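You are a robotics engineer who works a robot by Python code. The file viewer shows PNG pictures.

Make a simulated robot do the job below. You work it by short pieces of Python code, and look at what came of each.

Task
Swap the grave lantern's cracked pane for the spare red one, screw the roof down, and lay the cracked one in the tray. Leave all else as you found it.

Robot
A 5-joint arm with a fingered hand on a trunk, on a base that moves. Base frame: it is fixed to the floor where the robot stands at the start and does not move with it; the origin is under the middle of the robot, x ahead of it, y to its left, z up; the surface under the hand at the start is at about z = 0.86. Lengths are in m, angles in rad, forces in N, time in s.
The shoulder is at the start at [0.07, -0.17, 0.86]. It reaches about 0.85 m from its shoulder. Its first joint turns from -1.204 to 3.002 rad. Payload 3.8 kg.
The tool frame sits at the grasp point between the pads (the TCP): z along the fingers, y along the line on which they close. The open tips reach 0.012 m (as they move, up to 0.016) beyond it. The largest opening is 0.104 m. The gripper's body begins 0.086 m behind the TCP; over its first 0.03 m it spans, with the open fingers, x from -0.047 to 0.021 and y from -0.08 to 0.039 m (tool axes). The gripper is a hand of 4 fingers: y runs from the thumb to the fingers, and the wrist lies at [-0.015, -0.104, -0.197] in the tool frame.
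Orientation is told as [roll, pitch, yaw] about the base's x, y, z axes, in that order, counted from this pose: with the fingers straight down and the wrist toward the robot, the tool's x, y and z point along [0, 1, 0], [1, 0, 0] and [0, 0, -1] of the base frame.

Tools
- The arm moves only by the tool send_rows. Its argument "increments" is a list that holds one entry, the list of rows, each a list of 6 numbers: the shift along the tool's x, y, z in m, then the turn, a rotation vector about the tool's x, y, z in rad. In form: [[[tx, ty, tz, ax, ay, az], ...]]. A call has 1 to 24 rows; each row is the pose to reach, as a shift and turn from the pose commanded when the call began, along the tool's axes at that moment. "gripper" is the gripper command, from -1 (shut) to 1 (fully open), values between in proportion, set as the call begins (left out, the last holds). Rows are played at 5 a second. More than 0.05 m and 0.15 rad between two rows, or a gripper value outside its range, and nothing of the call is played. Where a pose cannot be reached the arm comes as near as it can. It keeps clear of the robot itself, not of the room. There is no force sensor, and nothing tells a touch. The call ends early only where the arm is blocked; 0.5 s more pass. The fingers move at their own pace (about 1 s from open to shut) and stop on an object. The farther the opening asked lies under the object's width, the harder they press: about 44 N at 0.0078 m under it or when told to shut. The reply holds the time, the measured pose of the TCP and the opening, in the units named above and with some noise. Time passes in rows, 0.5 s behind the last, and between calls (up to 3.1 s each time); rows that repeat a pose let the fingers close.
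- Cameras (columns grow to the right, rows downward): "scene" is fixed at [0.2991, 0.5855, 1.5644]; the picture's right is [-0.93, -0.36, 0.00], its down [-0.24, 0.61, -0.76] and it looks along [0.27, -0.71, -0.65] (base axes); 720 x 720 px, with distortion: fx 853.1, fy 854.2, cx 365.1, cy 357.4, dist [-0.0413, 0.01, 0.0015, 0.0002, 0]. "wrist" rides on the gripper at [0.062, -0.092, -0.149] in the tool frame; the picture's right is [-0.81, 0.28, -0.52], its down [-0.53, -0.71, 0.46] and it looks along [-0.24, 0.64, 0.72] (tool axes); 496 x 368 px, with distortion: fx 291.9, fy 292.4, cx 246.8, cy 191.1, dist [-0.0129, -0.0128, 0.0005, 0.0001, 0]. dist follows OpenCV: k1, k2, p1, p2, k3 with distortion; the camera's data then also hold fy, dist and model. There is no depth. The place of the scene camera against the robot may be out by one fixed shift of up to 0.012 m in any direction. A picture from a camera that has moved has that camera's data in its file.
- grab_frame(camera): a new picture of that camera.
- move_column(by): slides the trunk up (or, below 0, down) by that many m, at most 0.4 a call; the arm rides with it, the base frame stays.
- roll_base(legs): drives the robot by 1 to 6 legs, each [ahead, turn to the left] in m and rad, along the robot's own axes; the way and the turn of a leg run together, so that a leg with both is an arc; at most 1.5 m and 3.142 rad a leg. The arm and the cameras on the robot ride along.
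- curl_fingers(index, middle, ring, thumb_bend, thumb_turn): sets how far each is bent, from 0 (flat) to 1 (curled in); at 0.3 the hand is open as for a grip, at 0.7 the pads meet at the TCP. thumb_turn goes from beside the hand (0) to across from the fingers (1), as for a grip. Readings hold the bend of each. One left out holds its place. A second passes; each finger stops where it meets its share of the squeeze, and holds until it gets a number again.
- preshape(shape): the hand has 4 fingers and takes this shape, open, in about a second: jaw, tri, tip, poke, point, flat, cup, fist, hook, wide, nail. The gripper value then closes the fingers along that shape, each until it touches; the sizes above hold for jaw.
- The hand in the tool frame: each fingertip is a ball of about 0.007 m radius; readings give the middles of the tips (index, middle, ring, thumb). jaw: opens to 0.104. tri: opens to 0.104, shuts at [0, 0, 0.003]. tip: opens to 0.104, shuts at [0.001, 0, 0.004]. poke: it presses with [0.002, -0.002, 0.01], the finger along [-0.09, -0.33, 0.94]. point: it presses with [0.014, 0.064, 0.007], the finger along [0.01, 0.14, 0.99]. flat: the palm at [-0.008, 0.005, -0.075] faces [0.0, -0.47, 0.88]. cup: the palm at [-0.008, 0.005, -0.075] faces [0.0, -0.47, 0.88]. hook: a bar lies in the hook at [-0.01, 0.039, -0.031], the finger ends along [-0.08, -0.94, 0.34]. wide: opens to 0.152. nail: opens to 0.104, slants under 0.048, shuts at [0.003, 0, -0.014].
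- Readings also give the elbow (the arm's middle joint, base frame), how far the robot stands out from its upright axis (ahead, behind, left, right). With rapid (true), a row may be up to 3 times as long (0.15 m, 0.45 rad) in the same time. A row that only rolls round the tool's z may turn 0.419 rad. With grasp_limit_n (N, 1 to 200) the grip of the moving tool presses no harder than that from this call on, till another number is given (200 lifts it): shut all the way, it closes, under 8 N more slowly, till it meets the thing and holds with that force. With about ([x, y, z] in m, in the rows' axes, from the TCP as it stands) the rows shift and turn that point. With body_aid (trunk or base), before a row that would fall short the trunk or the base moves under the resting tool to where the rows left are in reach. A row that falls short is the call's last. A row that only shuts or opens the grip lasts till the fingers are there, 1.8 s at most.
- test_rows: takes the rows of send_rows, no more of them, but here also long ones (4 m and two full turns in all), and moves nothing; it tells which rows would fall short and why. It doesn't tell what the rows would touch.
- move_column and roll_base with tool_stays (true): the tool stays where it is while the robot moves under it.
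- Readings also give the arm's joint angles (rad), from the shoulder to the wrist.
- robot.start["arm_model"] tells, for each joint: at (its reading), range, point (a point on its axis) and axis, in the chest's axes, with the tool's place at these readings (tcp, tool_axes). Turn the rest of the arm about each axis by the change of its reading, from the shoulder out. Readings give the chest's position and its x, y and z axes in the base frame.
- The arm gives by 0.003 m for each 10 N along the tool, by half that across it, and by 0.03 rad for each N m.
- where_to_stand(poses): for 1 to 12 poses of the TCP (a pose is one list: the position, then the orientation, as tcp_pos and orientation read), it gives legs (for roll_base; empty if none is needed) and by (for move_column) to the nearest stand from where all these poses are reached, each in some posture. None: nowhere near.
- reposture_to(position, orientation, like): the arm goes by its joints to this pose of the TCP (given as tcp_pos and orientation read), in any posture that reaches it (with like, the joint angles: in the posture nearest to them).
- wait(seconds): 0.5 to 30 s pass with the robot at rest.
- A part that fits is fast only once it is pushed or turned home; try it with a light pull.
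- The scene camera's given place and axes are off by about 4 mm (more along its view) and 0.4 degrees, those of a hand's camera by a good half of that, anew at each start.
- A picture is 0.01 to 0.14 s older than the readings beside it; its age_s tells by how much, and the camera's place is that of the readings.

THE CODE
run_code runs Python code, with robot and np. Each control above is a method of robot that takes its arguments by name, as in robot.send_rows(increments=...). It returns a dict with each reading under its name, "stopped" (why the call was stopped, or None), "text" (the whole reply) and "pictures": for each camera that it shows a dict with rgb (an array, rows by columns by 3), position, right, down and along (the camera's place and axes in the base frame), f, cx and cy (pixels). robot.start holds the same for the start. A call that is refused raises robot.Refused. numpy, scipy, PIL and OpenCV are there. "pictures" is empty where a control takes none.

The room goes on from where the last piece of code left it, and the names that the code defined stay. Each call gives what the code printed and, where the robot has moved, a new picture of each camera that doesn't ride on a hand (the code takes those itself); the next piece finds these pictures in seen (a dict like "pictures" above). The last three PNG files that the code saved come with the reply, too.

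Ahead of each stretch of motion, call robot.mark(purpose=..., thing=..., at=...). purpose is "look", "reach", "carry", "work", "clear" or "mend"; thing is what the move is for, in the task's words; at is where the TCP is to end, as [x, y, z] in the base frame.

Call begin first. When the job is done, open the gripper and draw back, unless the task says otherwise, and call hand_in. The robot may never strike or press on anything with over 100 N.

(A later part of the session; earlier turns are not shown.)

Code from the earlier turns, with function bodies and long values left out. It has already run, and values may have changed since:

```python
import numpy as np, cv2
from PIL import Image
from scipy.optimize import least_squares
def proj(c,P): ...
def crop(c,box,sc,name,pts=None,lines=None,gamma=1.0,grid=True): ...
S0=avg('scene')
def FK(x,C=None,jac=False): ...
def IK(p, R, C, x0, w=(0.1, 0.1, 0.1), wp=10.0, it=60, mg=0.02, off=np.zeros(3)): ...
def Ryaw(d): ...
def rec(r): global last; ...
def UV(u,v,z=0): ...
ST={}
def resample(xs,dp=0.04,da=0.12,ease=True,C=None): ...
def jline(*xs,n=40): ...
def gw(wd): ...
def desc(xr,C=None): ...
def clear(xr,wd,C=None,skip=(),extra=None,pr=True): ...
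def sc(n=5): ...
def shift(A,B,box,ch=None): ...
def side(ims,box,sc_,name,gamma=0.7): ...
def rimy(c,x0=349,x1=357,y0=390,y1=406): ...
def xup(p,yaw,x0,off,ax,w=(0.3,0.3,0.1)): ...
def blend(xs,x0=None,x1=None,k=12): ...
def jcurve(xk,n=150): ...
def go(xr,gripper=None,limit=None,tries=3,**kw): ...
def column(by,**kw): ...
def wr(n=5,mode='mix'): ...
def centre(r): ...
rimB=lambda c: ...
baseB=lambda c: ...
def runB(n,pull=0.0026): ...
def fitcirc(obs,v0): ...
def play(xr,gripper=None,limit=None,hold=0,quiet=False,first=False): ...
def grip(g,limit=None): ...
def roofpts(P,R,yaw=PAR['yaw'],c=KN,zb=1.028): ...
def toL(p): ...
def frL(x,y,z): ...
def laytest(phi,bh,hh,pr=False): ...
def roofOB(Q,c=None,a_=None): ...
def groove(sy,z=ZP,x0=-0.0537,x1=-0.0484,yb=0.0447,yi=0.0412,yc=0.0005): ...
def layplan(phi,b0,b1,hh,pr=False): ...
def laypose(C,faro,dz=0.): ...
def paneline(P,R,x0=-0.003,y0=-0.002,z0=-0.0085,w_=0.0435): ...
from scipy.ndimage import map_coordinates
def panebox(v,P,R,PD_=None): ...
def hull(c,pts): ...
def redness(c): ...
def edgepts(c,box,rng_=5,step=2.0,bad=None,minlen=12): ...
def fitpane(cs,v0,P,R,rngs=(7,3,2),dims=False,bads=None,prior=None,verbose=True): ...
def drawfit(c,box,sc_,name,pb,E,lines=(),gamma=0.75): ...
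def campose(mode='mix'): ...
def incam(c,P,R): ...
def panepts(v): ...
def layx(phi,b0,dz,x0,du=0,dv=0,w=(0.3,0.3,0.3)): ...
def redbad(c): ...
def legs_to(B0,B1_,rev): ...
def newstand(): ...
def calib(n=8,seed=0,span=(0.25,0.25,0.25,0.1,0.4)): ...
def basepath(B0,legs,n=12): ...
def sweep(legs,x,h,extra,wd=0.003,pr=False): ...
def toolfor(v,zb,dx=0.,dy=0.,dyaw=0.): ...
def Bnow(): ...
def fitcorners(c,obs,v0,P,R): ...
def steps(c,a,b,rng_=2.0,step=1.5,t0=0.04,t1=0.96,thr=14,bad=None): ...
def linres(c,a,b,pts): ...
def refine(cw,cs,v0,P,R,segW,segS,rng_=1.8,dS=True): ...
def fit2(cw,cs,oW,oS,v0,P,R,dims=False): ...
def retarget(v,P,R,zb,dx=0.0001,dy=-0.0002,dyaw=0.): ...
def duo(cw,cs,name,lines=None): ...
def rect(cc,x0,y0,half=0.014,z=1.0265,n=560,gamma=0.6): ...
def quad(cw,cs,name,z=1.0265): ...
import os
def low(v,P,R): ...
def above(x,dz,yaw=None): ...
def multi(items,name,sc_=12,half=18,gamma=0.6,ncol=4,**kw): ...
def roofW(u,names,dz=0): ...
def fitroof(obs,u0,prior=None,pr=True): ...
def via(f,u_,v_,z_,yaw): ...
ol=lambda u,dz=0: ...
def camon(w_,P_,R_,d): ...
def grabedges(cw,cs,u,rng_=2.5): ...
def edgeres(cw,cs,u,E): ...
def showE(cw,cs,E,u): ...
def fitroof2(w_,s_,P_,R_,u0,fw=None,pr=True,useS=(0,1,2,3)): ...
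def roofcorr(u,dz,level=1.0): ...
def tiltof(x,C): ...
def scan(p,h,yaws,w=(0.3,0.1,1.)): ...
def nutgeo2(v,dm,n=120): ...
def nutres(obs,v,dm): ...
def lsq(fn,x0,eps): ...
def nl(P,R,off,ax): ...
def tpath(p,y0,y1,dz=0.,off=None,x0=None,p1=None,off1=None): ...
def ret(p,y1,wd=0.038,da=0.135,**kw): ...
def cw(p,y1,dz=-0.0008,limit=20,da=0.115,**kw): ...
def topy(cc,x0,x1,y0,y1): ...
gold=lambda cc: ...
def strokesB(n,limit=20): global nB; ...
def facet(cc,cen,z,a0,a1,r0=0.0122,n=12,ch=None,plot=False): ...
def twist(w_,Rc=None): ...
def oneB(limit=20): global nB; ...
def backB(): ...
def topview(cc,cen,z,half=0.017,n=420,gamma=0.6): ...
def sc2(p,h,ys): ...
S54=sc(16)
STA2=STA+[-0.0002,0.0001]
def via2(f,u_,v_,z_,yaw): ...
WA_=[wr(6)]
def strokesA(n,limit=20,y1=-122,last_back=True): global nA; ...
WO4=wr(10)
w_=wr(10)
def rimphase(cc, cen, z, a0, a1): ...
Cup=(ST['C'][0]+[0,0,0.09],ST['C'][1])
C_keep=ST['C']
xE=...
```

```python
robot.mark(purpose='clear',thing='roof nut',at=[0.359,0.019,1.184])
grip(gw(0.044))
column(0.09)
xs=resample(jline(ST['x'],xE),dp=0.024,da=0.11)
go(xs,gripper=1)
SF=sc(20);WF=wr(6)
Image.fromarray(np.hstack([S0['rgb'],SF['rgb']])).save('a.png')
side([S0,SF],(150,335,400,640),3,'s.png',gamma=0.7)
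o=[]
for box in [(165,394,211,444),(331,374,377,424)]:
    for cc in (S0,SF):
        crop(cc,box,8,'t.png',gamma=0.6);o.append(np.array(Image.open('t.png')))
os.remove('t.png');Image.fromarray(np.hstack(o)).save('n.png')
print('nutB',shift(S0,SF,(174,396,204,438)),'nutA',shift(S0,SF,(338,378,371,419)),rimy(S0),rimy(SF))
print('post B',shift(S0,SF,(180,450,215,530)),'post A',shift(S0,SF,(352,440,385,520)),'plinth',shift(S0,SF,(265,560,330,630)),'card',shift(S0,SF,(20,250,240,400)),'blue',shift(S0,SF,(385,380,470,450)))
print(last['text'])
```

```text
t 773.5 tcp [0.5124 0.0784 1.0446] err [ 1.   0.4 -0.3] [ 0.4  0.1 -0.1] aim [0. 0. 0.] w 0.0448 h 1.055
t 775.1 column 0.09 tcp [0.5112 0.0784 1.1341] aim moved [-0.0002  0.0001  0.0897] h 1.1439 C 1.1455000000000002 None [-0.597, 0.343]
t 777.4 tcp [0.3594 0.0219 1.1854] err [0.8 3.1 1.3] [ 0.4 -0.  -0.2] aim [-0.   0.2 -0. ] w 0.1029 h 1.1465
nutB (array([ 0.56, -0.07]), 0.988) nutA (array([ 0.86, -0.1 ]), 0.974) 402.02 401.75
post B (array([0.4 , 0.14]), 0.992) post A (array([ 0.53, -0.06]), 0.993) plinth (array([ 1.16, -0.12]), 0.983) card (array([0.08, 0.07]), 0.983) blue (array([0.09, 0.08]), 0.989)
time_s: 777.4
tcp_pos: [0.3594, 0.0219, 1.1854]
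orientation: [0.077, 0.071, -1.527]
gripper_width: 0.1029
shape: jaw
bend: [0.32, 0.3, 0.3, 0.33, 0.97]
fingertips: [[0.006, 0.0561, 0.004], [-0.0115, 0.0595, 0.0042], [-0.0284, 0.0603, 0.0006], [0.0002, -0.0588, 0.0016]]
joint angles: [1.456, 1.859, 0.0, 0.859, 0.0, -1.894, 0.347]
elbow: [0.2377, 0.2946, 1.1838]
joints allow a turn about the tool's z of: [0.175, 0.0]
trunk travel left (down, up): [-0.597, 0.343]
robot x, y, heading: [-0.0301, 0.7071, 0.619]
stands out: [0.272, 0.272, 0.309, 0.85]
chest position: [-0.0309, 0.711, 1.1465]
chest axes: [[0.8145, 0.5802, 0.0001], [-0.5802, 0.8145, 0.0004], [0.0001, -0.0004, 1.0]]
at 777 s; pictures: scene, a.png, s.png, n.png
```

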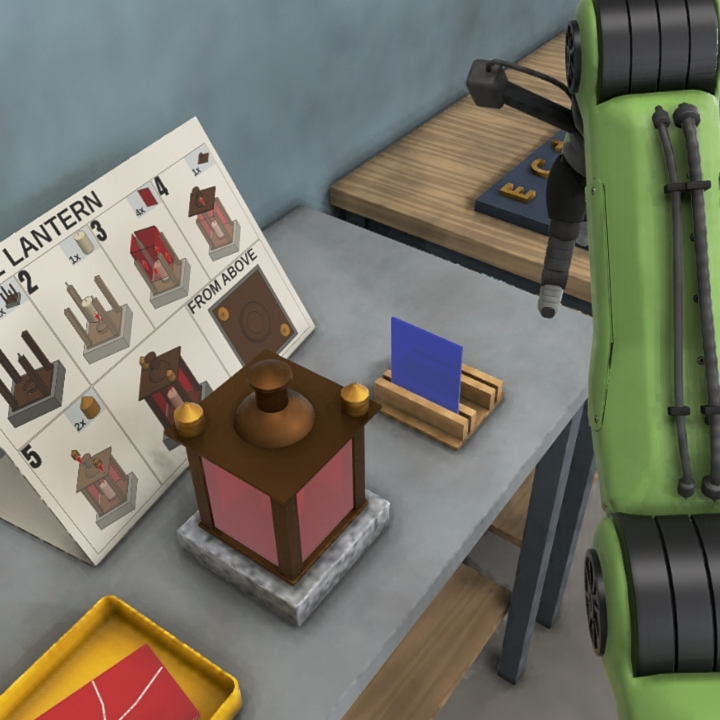

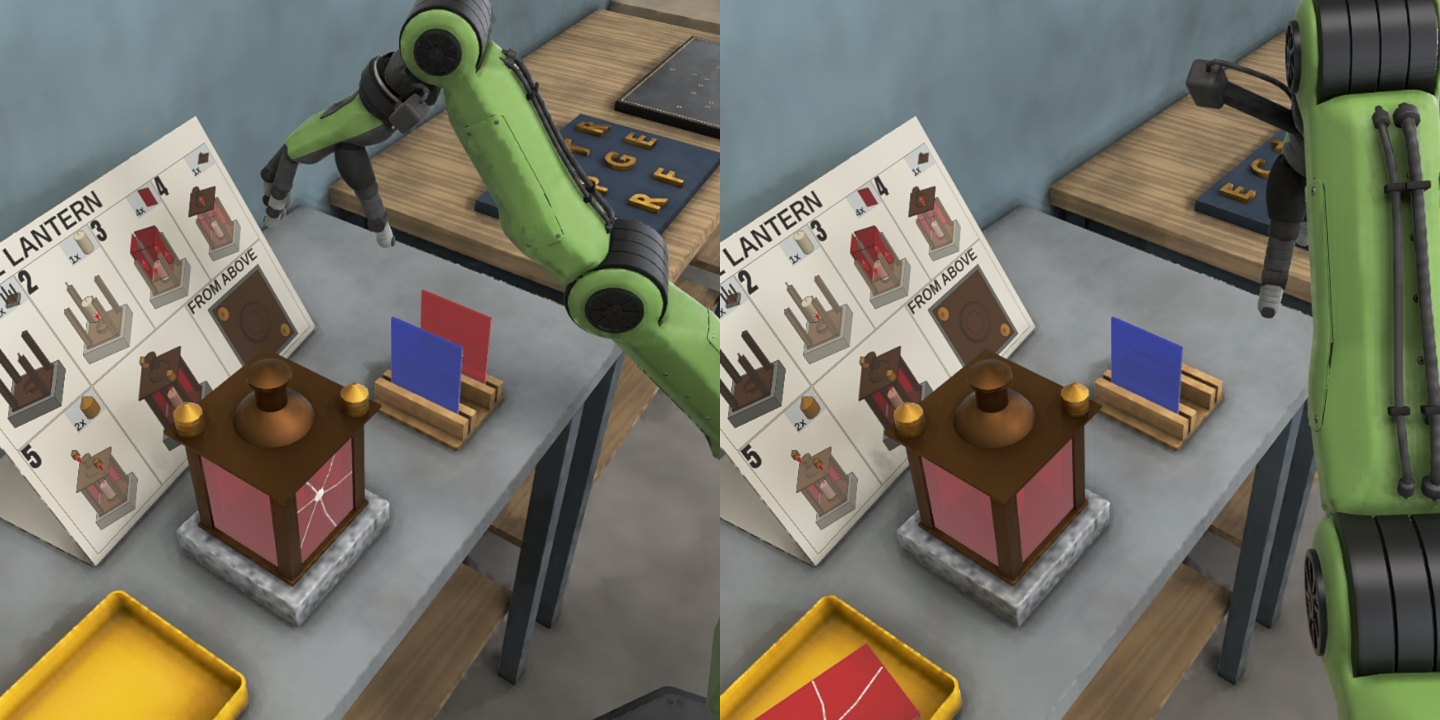

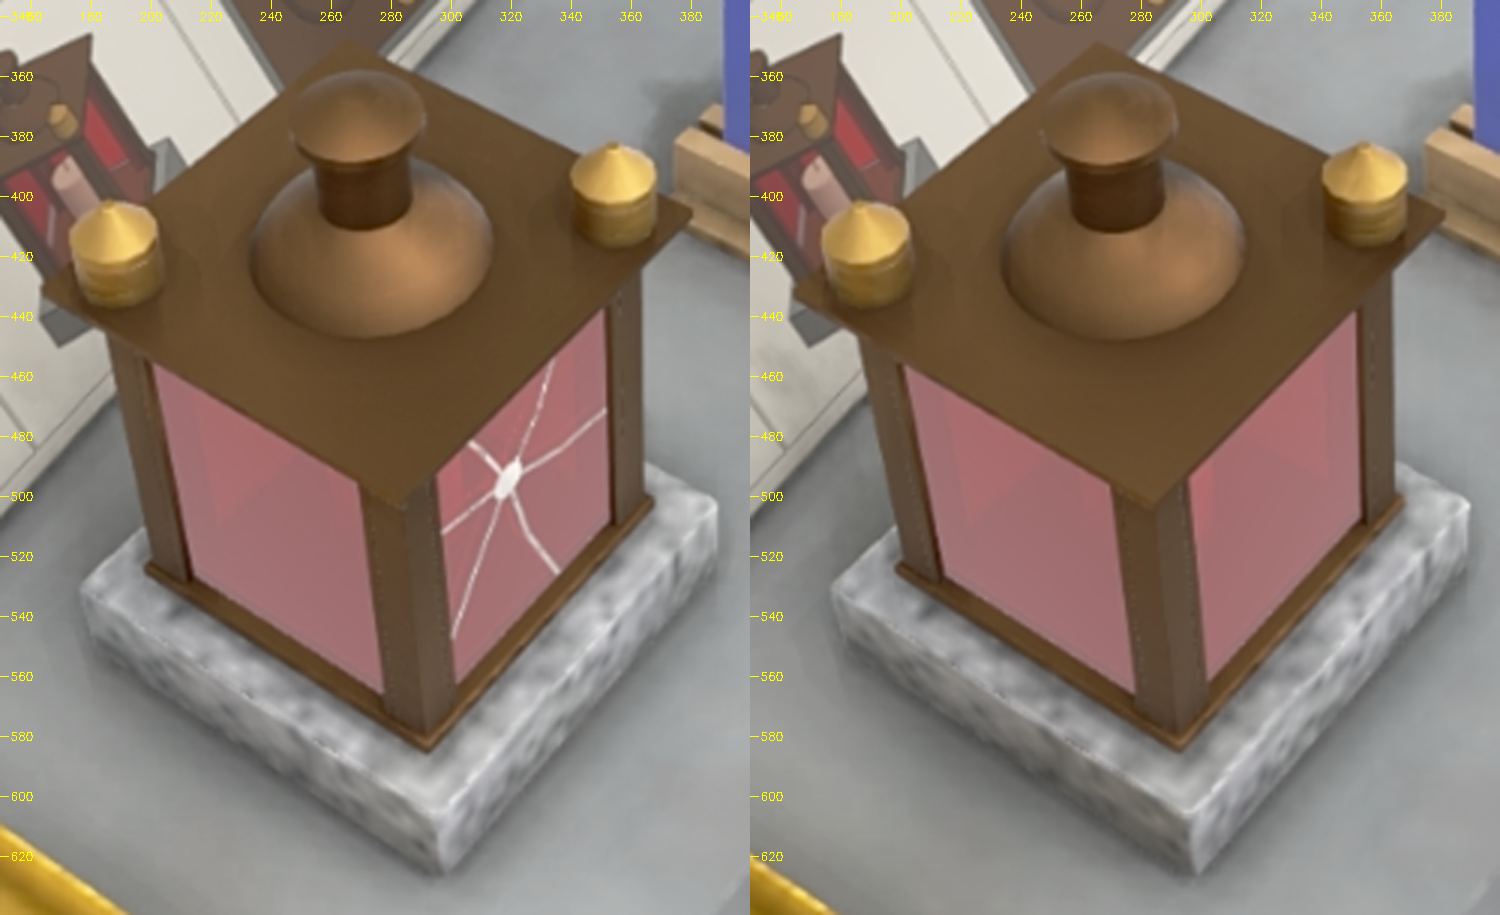

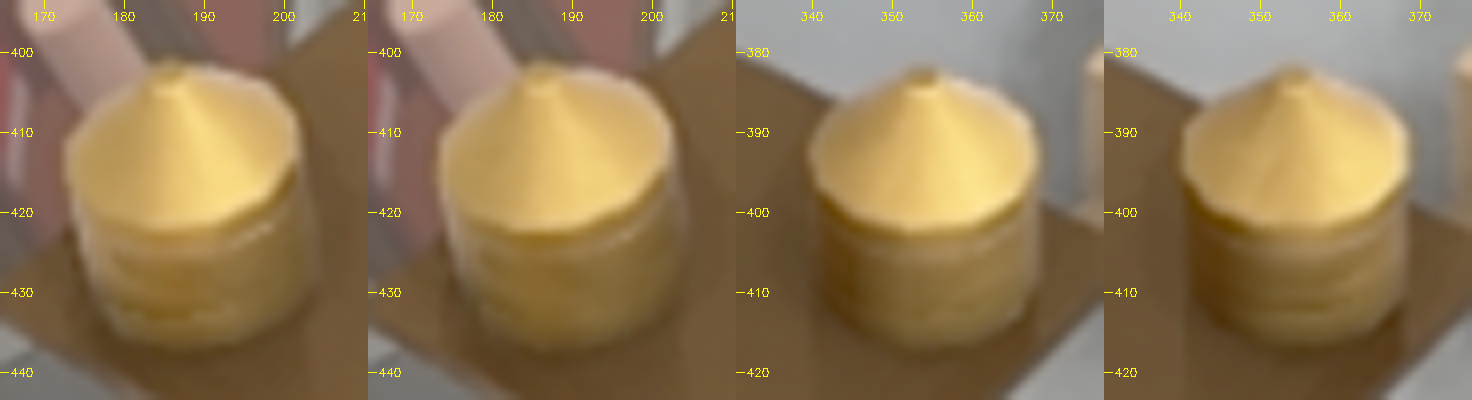

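Request:
hand_in()

```text
Handed in.
```

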